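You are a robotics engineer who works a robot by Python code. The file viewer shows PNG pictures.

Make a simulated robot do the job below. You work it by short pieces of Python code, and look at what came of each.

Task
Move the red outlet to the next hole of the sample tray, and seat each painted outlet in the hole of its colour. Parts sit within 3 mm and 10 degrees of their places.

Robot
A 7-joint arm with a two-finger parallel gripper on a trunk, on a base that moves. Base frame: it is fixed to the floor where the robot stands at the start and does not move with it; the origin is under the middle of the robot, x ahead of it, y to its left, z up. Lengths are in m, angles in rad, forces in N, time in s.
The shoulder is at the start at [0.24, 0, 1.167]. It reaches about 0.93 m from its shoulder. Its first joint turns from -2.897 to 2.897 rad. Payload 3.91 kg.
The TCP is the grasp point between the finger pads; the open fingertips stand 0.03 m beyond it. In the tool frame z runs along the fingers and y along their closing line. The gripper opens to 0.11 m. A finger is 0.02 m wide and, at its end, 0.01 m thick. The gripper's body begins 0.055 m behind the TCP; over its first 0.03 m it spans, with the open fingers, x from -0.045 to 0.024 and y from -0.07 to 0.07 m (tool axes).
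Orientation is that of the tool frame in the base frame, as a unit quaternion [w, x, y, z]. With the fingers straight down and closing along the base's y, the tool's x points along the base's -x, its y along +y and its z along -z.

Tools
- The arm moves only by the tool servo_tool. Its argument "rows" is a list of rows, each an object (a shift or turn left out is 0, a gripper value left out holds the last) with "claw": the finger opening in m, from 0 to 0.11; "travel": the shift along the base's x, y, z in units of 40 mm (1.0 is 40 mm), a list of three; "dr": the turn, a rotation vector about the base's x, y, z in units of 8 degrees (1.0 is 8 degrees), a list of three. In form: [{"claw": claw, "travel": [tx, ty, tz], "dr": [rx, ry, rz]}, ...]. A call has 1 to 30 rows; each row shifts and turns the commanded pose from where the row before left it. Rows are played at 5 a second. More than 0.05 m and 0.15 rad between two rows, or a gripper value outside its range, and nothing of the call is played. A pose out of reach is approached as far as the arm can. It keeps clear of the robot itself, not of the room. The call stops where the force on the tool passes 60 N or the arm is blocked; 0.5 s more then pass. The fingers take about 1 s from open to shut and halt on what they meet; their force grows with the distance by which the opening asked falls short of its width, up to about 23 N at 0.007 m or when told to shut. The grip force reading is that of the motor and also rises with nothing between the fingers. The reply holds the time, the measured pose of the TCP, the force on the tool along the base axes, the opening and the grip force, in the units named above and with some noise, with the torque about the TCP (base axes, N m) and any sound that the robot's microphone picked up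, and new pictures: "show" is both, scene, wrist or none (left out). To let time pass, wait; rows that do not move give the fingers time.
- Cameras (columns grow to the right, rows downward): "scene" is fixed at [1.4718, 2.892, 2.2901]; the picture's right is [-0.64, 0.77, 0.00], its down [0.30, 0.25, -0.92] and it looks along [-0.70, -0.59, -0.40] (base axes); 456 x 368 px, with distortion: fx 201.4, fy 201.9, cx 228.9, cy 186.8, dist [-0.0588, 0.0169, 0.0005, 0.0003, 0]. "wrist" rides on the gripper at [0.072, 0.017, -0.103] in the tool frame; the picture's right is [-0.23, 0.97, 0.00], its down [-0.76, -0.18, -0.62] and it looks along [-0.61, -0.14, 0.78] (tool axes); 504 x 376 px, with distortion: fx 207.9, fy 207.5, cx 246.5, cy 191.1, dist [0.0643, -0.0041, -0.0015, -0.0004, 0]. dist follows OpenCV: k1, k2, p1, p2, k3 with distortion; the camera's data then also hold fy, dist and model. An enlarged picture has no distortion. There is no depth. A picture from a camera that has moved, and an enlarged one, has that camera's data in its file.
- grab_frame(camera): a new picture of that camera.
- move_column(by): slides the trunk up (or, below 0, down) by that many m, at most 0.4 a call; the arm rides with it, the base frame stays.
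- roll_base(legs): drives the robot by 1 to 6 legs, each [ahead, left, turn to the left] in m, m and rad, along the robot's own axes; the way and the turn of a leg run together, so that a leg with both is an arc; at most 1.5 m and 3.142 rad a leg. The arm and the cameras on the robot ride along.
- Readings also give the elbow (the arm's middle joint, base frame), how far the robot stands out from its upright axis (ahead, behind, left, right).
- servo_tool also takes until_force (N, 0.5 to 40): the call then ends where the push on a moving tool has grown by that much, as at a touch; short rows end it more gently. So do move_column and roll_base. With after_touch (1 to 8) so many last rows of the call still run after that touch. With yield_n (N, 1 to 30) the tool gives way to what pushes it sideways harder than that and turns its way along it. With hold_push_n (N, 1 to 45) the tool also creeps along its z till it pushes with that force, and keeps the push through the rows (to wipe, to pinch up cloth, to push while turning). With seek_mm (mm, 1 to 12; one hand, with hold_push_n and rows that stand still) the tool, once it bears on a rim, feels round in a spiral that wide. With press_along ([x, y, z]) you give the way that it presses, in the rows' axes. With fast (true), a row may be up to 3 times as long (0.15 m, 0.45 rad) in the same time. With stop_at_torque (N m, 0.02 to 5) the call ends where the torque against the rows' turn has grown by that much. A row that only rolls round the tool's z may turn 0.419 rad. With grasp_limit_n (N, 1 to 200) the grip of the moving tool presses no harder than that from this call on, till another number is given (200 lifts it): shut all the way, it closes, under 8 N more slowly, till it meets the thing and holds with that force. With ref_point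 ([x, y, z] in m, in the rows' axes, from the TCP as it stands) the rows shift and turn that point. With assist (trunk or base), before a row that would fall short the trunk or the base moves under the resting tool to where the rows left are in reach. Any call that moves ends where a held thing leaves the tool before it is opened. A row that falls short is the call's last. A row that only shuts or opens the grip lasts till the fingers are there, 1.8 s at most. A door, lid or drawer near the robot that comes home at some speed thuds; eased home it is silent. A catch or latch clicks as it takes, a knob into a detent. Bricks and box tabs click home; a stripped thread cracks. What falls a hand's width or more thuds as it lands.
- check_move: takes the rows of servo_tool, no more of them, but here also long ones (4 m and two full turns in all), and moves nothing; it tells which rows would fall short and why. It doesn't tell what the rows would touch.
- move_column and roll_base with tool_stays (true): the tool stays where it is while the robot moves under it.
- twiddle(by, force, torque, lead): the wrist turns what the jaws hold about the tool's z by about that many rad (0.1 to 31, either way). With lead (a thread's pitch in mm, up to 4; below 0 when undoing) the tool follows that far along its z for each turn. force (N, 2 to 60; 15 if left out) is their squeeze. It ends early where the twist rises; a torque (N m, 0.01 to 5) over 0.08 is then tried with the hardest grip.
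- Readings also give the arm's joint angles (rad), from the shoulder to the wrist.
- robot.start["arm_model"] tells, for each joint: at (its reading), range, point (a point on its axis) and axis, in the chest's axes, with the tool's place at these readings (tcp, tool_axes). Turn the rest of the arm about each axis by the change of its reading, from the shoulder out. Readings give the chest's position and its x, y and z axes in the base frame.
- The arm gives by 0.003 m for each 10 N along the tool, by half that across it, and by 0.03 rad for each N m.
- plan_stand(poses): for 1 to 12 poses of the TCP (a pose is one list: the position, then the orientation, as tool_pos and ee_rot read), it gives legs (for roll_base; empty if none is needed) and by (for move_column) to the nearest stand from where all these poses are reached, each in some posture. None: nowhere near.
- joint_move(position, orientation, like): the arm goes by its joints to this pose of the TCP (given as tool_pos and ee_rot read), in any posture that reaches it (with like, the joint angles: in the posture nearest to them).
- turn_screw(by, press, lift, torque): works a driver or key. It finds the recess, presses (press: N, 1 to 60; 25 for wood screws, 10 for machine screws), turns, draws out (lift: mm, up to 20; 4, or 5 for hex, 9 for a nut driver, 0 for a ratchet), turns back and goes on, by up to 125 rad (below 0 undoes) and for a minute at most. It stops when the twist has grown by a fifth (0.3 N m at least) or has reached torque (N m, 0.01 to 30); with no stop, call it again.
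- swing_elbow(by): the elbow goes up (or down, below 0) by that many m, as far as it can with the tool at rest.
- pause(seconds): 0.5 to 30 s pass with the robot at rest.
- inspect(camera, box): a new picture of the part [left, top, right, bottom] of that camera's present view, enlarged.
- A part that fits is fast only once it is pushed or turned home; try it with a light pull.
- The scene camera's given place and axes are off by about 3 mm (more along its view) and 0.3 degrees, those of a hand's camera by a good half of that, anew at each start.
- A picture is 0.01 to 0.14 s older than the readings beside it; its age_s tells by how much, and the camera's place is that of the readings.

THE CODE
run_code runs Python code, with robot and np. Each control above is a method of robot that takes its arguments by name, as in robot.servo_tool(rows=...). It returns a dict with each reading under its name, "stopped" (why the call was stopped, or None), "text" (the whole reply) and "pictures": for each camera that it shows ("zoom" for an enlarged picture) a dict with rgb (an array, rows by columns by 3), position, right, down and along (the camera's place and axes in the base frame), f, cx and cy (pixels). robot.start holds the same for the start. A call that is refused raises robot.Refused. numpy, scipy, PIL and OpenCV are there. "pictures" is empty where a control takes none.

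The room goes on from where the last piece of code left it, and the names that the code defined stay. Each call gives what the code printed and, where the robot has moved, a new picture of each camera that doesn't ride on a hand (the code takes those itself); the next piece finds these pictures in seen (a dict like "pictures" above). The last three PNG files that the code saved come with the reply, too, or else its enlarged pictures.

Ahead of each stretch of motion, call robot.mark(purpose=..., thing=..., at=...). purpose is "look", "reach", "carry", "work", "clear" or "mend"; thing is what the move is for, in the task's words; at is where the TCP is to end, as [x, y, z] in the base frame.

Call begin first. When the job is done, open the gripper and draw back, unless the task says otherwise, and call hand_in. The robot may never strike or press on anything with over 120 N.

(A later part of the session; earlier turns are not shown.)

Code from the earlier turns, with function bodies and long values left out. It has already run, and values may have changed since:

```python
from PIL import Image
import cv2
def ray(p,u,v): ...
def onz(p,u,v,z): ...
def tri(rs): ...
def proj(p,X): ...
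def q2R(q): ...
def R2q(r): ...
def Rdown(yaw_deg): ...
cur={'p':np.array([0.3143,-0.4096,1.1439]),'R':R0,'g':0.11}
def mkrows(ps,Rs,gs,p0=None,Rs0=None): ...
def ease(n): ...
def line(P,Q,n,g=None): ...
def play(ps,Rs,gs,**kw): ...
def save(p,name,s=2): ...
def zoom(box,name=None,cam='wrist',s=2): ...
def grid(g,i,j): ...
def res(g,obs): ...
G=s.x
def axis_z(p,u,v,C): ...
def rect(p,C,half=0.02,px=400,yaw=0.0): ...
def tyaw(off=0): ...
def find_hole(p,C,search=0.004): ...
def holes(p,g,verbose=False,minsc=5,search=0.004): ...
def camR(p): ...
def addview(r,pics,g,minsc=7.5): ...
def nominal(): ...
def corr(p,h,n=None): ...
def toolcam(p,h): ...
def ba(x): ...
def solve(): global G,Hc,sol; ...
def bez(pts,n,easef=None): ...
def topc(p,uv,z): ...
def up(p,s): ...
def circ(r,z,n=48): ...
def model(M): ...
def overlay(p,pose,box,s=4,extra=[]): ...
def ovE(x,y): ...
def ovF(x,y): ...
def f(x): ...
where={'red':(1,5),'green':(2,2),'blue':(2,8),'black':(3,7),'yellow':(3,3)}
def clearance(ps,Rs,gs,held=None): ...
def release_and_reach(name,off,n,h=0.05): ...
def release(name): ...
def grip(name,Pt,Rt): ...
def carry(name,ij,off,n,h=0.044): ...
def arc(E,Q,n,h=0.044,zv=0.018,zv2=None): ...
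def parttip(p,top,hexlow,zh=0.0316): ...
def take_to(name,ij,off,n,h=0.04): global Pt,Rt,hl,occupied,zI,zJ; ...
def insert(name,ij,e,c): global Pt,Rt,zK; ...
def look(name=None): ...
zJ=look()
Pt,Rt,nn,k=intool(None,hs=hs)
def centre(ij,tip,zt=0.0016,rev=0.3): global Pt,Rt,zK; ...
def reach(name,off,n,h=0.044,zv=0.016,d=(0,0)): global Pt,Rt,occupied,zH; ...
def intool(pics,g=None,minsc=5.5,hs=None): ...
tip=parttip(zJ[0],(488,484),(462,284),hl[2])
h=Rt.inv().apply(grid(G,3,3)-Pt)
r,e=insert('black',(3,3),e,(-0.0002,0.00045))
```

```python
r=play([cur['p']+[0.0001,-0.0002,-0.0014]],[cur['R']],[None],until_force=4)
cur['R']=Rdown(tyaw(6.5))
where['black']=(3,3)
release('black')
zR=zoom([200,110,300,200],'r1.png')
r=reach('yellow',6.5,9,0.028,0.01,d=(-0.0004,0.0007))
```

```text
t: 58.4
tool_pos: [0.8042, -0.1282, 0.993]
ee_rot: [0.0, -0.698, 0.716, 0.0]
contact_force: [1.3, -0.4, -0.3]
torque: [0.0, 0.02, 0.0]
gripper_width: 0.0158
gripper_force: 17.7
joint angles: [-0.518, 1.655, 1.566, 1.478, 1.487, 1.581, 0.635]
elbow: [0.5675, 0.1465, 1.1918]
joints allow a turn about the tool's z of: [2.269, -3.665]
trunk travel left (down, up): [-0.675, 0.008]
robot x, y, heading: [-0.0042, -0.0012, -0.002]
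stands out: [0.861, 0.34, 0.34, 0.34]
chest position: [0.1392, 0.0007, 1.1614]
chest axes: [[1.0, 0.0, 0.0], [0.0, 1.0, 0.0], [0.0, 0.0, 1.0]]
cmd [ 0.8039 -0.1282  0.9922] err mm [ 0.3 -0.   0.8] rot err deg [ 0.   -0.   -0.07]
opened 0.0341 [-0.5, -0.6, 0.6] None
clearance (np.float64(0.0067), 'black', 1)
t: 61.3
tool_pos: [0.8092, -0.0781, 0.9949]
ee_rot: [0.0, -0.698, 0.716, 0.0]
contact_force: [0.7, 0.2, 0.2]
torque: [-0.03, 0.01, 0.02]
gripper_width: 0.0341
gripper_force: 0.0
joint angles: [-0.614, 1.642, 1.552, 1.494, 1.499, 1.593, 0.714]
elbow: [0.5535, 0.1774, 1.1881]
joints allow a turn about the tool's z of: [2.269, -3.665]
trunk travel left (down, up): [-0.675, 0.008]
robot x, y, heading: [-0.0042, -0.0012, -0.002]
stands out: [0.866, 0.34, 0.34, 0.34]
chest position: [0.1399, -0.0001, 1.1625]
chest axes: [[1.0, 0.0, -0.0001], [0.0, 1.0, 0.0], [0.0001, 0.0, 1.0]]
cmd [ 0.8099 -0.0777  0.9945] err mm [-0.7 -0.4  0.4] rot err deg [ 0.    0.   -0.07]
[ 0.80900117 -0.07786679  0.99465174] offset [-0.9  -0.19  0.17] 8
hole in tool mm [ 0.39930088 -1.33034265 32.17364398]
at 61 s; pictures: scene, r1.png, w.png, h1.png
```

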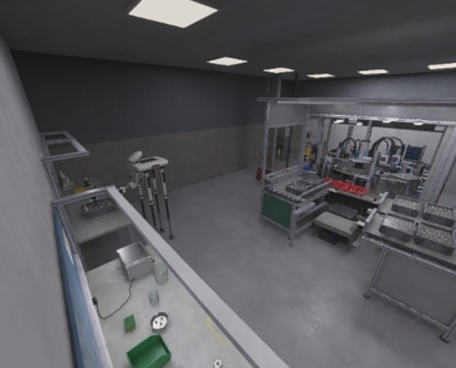

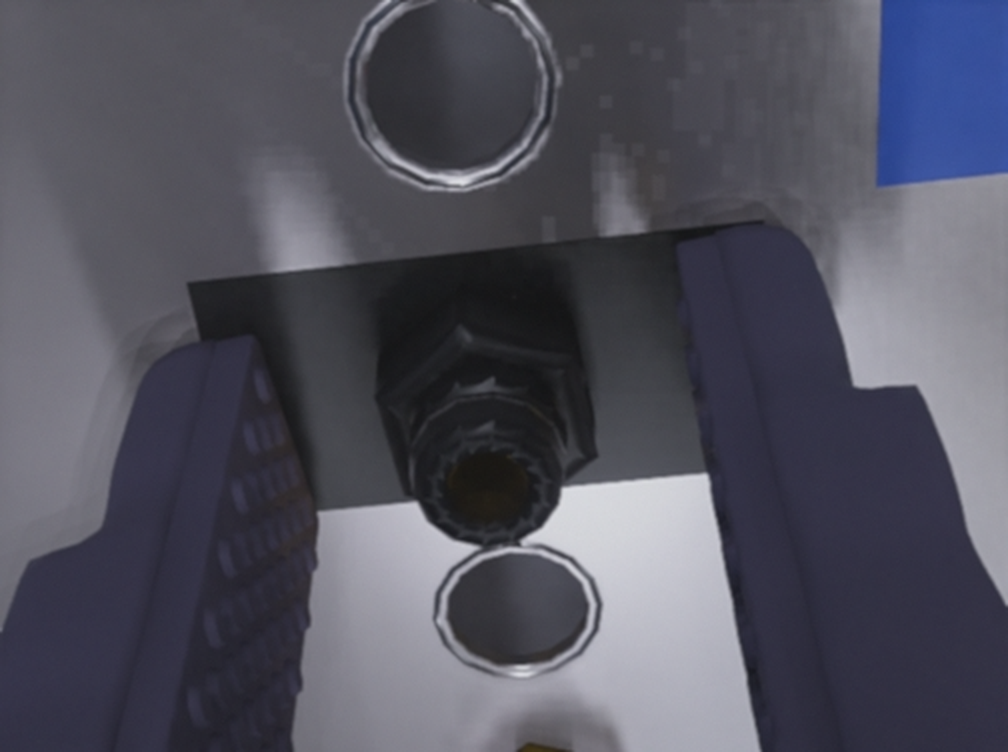

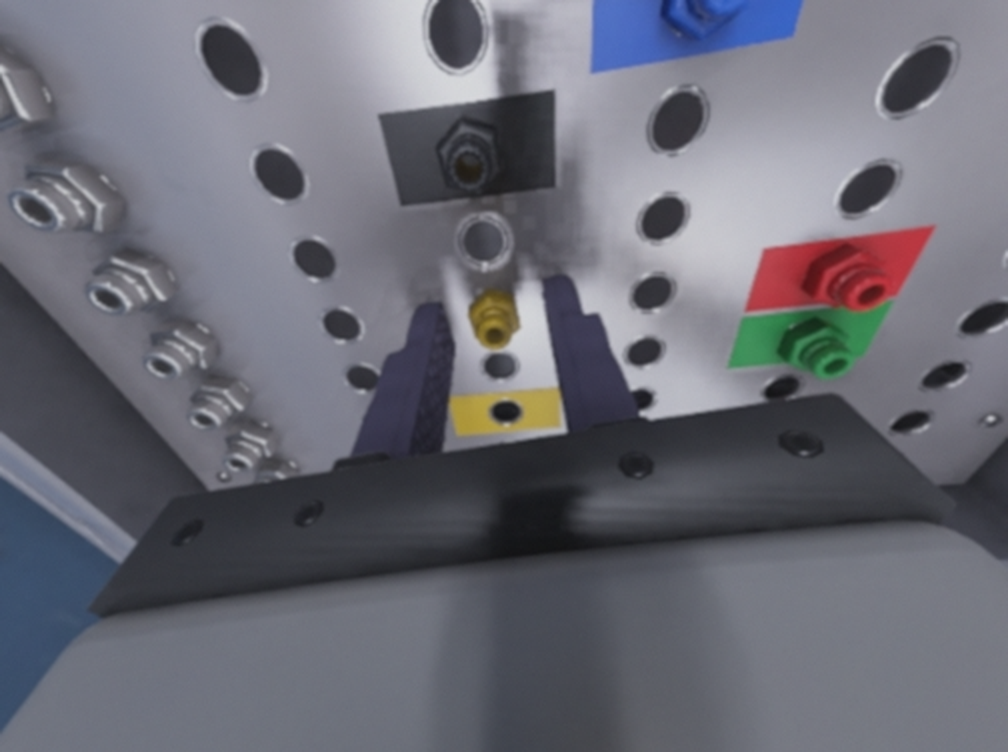

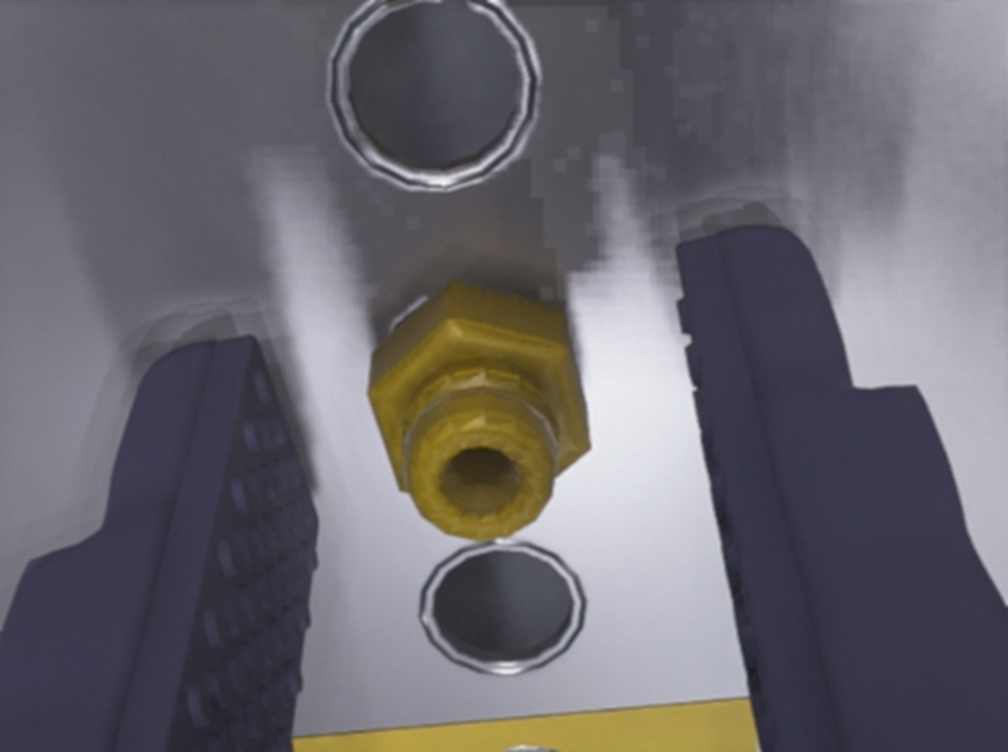

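```python
OFF=np.array([-0.0001,-0.0002,0])
Pt=Pt-Rt.apply([0,0.0005,0])   # the outlet stands half a millimetre off its hole's centre
r=take_to('yellow',(3,7),6.5,11,0.03)
```

```text
t: 62.2
tool_pos: [0.8101, -0.0778, 0.9953]
ee_rot: [0.0, -0.698, 0.716, 0.0]
contact_force: [-1.3, 0.3, 0.3]
torque: [-0.03, 0.01, 0.0]
gripper_width: 0.0161
gripper_force: 18.4
joint angles: [-0.611, 1.642, 1.552, 1.491, 1.499, 1.593, 0.716]
elbow: [0.5536, 0.1784, 1.1886]
joints allow a turn about the tool's z of: [2.269, -3.665]
trunk travel left (down, up): [-0.675, 0.008]
robot x, y, heading: [-0.0042, -0.0012, -0.002]
stands out: [0.867, 0.34, 0.34, 0.34]
chest position: [0.1398, -0.0001, 1.1625]
chest axes: [[1.0, 0.0, 0.0], [0.0, 1.0, 0.0], [0.0, 0.0, 1.0]]
cmd [ 0.8106 -0.0781  0.9939] err mm [-0.5  0.3  1.4] rot err deg [ 0.    0.   -0.07]
old hole in tool at grasp [-0.30710219 -0.69745856 32.32109112] 9
clearance (np.float64(0.0309), 'black', 1)
t: 64.7
tool_pos: [0.8184, -0.0269, 1.0089]
ee_rot: [-0.001, -0.698, 0.716, 0.0]
contact_force: [-0.2, -0.6, -0.1]
torque: [-0.01, 0.03, -0.02]
gripper_width: 0.0161
gripper_force: 18.5
joint angles: [-0.691, 1.66, 1.536, 1.47, 1.484, 1.613, 0.813]
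elbow: [0.5385, 0.2013, 1.1938]
joints allow a turn about the tool's z of: [2.094, -3.84]
trunk travel left (down, up): [-0.675, 0.008]
robot x, y, heading: [-0.0042, -0.0012, -0.002]
stands out: [0.875, 0.34, 0.34, 0.34]
chest position: [0.1399, -0.0001, 1.1624]
chest axes: [[1.0, 0.0, -0.0001], [0.0, 1.0, 0.0], [0.0001, 0.0, 1.0]]
cmd [ 0.8173 -0.0283  1.0091] err mm [ 1.1  1.4 -0.2] rot err deg [-0.08  0.08 -0.07]
[ 0.81778859 -0.02785682  1.00868073] offset [ 0.45  0.46 -0.42] 13
hole in tool mm [ 0.27664514  0.45098138 46.20385111]
at 65 s; pictures: scene, j1.png
```

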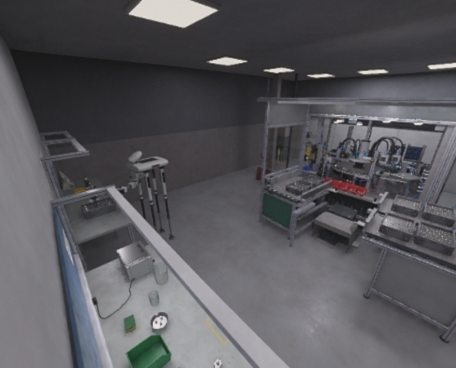

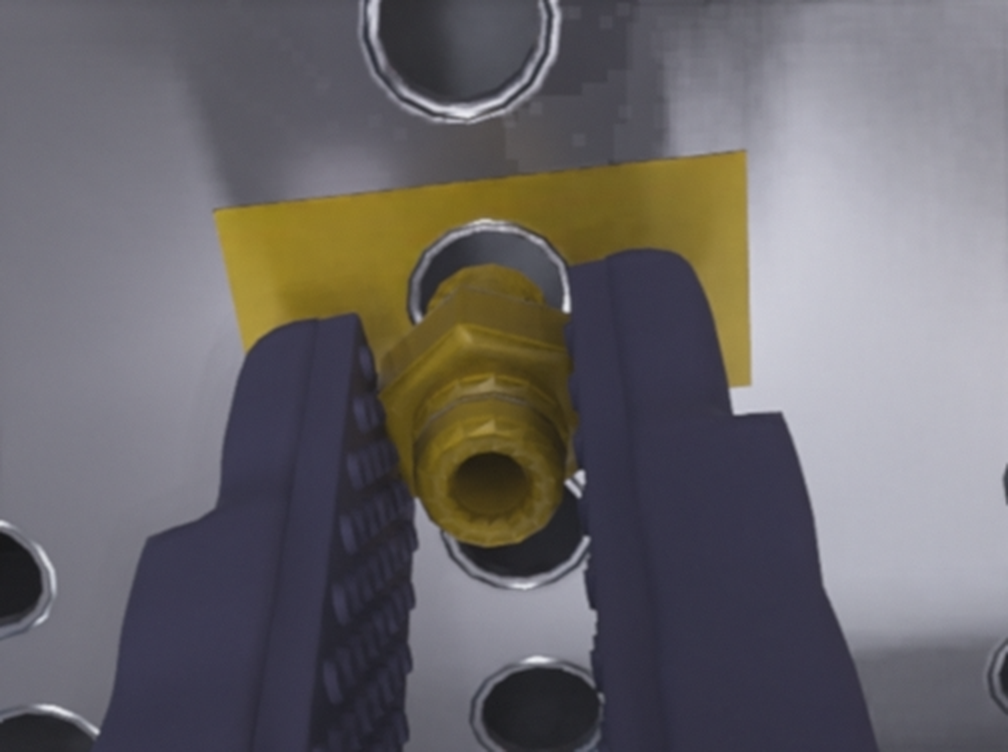

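```python
tip=parttip(zJ[0],(489,484),(463,285),hl[2])
h=Rt.inv().apply(grid(G,3,7)-Pt)
Image.fromarray(overlay(zJ[0],np.r_[tip[:2],hl[2],0,0,0],(175,95,305,285),extra=[circ(0.00665,0)+h])).save('ov.png')
e=Pt+Rt.apply(tip)-grid(G,3,7);print(e*1e3)
```

```text
top [-6.600e-01 -1.000e-02  1.572e+01] hex corner [ 8.8  -0.07 32.32] (upright: x apart by 9.45) 9.46
[0.49247302 0.92504812 2.58009672]
at 65 s; pictures: ov.png
```

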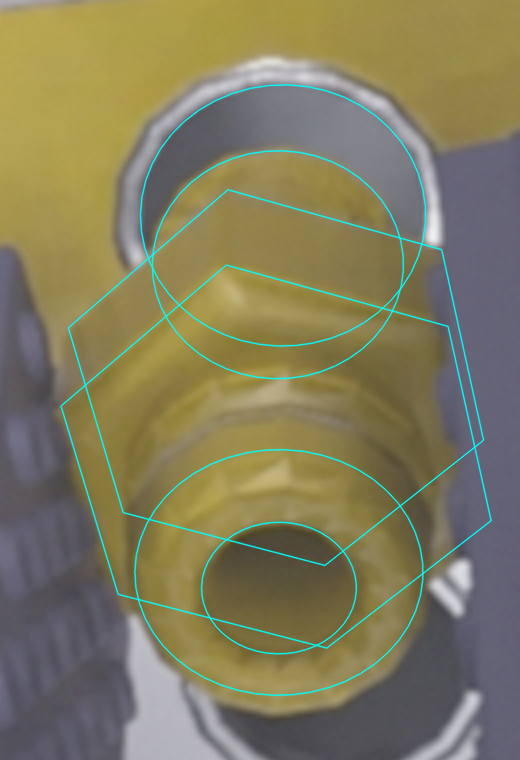

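```python
e2=e.copy();e2[2]+=0.0006
r,e=insert('yellow',(3,7),e2,(-0.00005,-0.0006))
```

```text
t: 67.3
tool_pos: [0.8186, -0.0298, 0.9951]
ee_rot: [-0.001, -0.698, 0.716, 0.0]
contact_force: [-0.1, 0.9, -1.5]
torque: [0.03, 0.01, 0.0]
gripper_width: 0.0161
gripper_force: 18.6
joint angles: [-0.688, 1.642, 1.553, 1.477, 1.499, 1.595, 0.808]
elbow: [0.5426, 0.1979, 1.1885]
joints allow a turn about the tool's z of: [2.094, -3.84]
trunk travel left (down, up): [-0.675, 0.008]
robot x, y, heading: [-0.0042, -0.0012, -0.002]
stands out: [0.875, 0.34, 0.34, 0.34]
chest position: [0.1398, -0.0001, 1.1625]
chest axes: [[1.0, 0.0, 0.0], [0.0, 1.0, 0.0], [0.0, 0.0, 1.0]]
cmd [ 0.8173 -0.0289  0.9943] err mm [ 1.3 -0.9  0.8] rot err deg [-0.08  0.08 -0.07]
[ 0.81732686 -0.02997041  0.99493281] 9 offset [ 0.03 -1.05  0.61] tip-hole world mm [  0.07806961  -1.19892495 -11.16797777]
at 67 s; pictures: scene, k1.png
```

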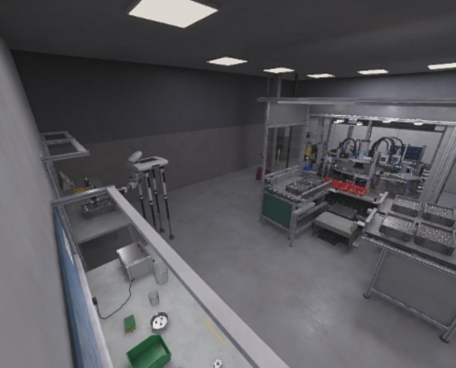

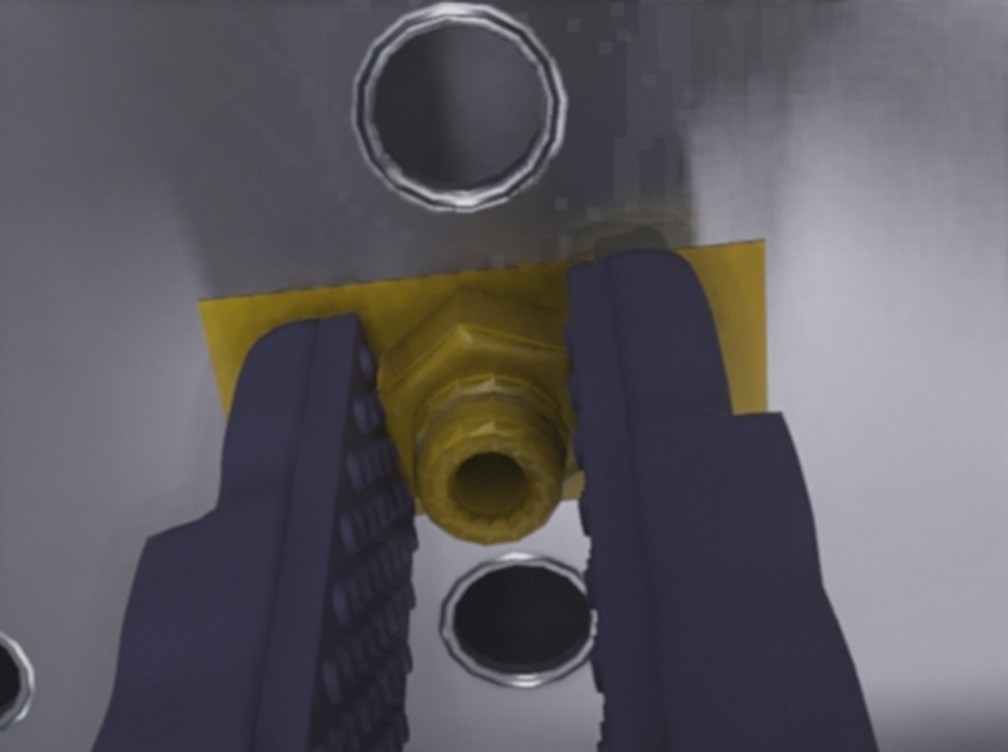

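```python
where['yellow']=(3,7)
release('yellow')
S=cur['p'].copy();E=np.array([0.765,-0.10,1.13])
ps=bez([S,S+[0,0,0.06],S+[0,0,0.08],E],10)
gs=[0.034+(0.11-0.034)*np.clip((p[2]-S[2]-0.03)/(E[2]-S[2]-0.03),0,1) for p in ps]
print(clearance(ps,[cur['R']]*10,gs))
robot.mark(purpose='clear',thing='sample tray',at=[float(a) for a in E])
r=play(ps,[cur['R']]*10,gs,show='wrist');save(r['pictures']['wrist'],'w.png')
wZ=r['pictures']['wrist']
occupied=set(where.values())
zZ={}
for nme,ij in where.items():
    u,v=proj(wZ,grid(G,*ij))[0]
    zZ[nme]=zoom([max(u-42,0),max(v-32,0),u+42,v+32])
Pt,Rt,nn,k=intool(list(zZ.values()));print(k,nn*1e3)
ims=[]
for nme,ij in where.items():
    q=up(corr(zZ[nme],Hc,nn),2);C=grid(G,*ij);im=(255*(q['rgb']/255.)**0.7).astype(np.uint8).copy()
    for c in (circ(0.0031,0.0166)+C,circ(0.0096,0)+C):
        cv2.polylines(im,[(proj(q,c)*16).astype(np.int32)],False,(0,255,255),1,cv2.LINE_AA,4)
    u,v=proj(q,C+[0,0,0.007])[0].astype(int);ims.append(im[v-160:v+160,u-160:u+160])
ims.append(np.zeros_like(ims[0]))
Image.fromarray(np.vstack([np.hstack(ims[:3]),np.hstack(ims[3:])])).save('final.png')
zs=zoom([80,190,122,222],'zs.png',cam='scene')
```

```text
opened 0.0339 [0.6, -1.0, -0.7] None
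(np.float64(0.0072), 'yellow', 0)
t: 70.6
tool_pos: [0.7643, -0.0996, 1.1296]
ee_rot: [0.002, -0.698, 0.716, 0.003]
contact_force: [0.0, 0.6, -0.2]
torque: [0.0, -0.01, 0.01]
gripper_width: 0.1088
gripper_force: 0.1
joint angles: [-0.621, 1.829, 1.377, 1.555, 1.312, 1.766, 0.614]
elbow: [0.5432, 0.1746, 1.2577]
joints allow a turn about the tool's z of: [2.269, -3.665]
trunk travel left (down, up): [-0.675, 0.008]
robot x, y, heading: [-0.0042, -0.0012, -0.002]
stands out: [0.834, 0.34, 0.34, 0.34]
chest position: [0.1401, 0.0009, 1.1585]
chest axes: [[1.0, 0.0, 0.0], [0.0, 1.0, 0.0], [0.0, 0.0, 1.0]]
cmd [ 0.765 -0.1    1.13 ] err mm [-0.7  0.4 -0.4] rot err deg [ 0.41  0.08 -0.07]
5 [ 0.03372433 -1.47718871  0.09590529 -0.77020599 -0.55086007  0.27889484]
at 71 s; pictures: scene, w.png, final.png, zs.png
```

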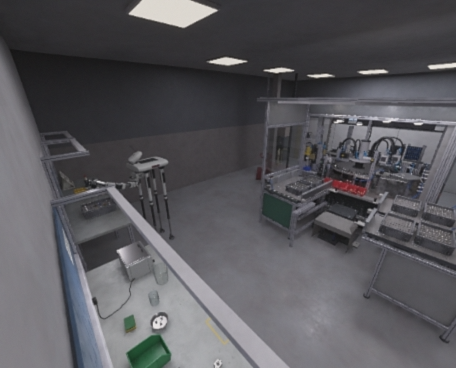

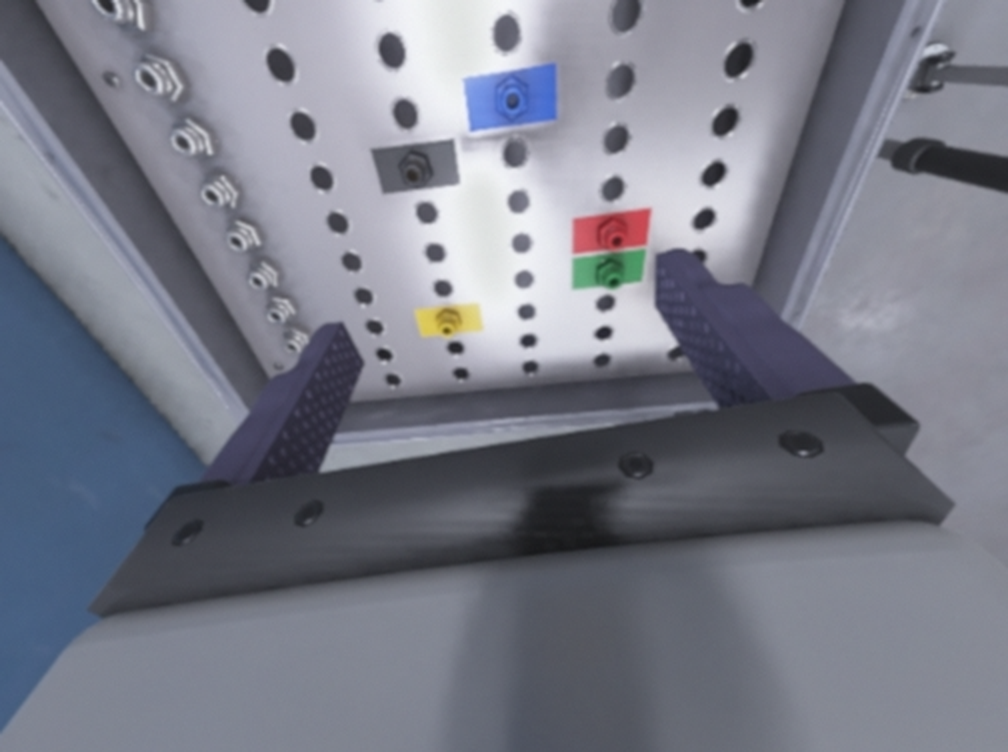

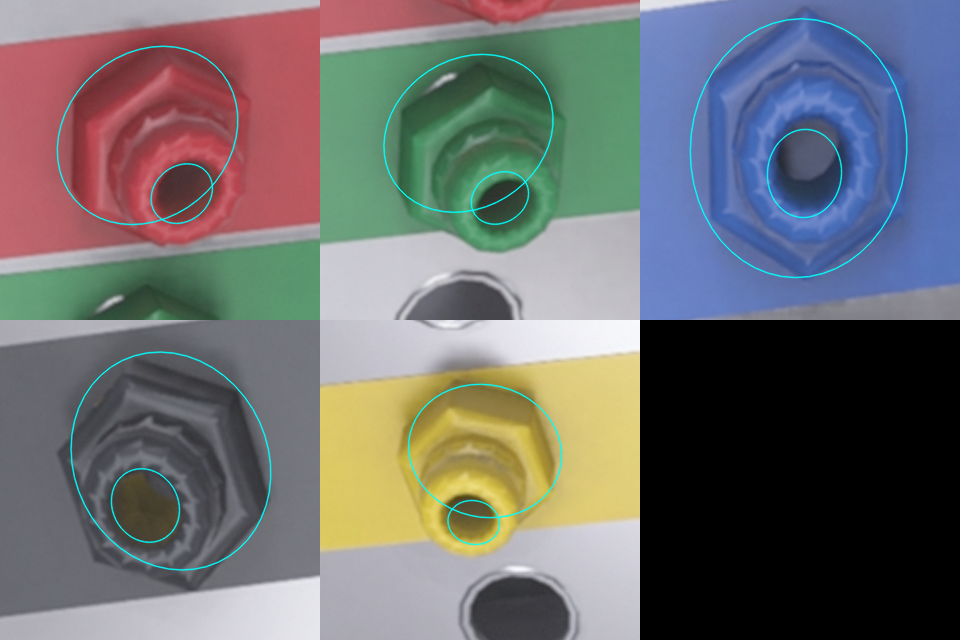

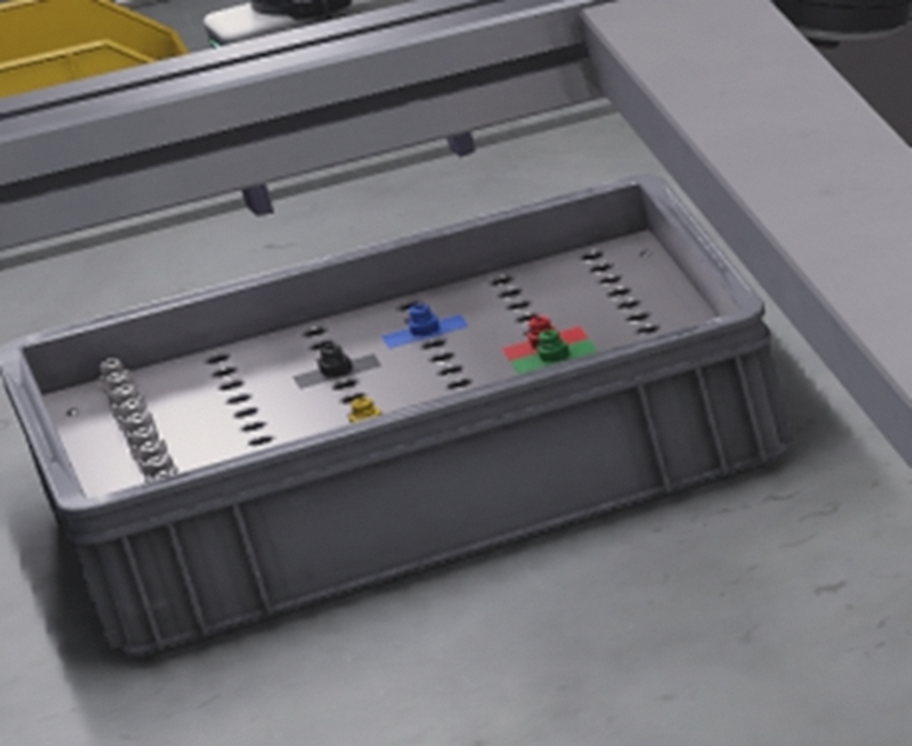

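Request:
hand_in()

```text
Handed in.
```

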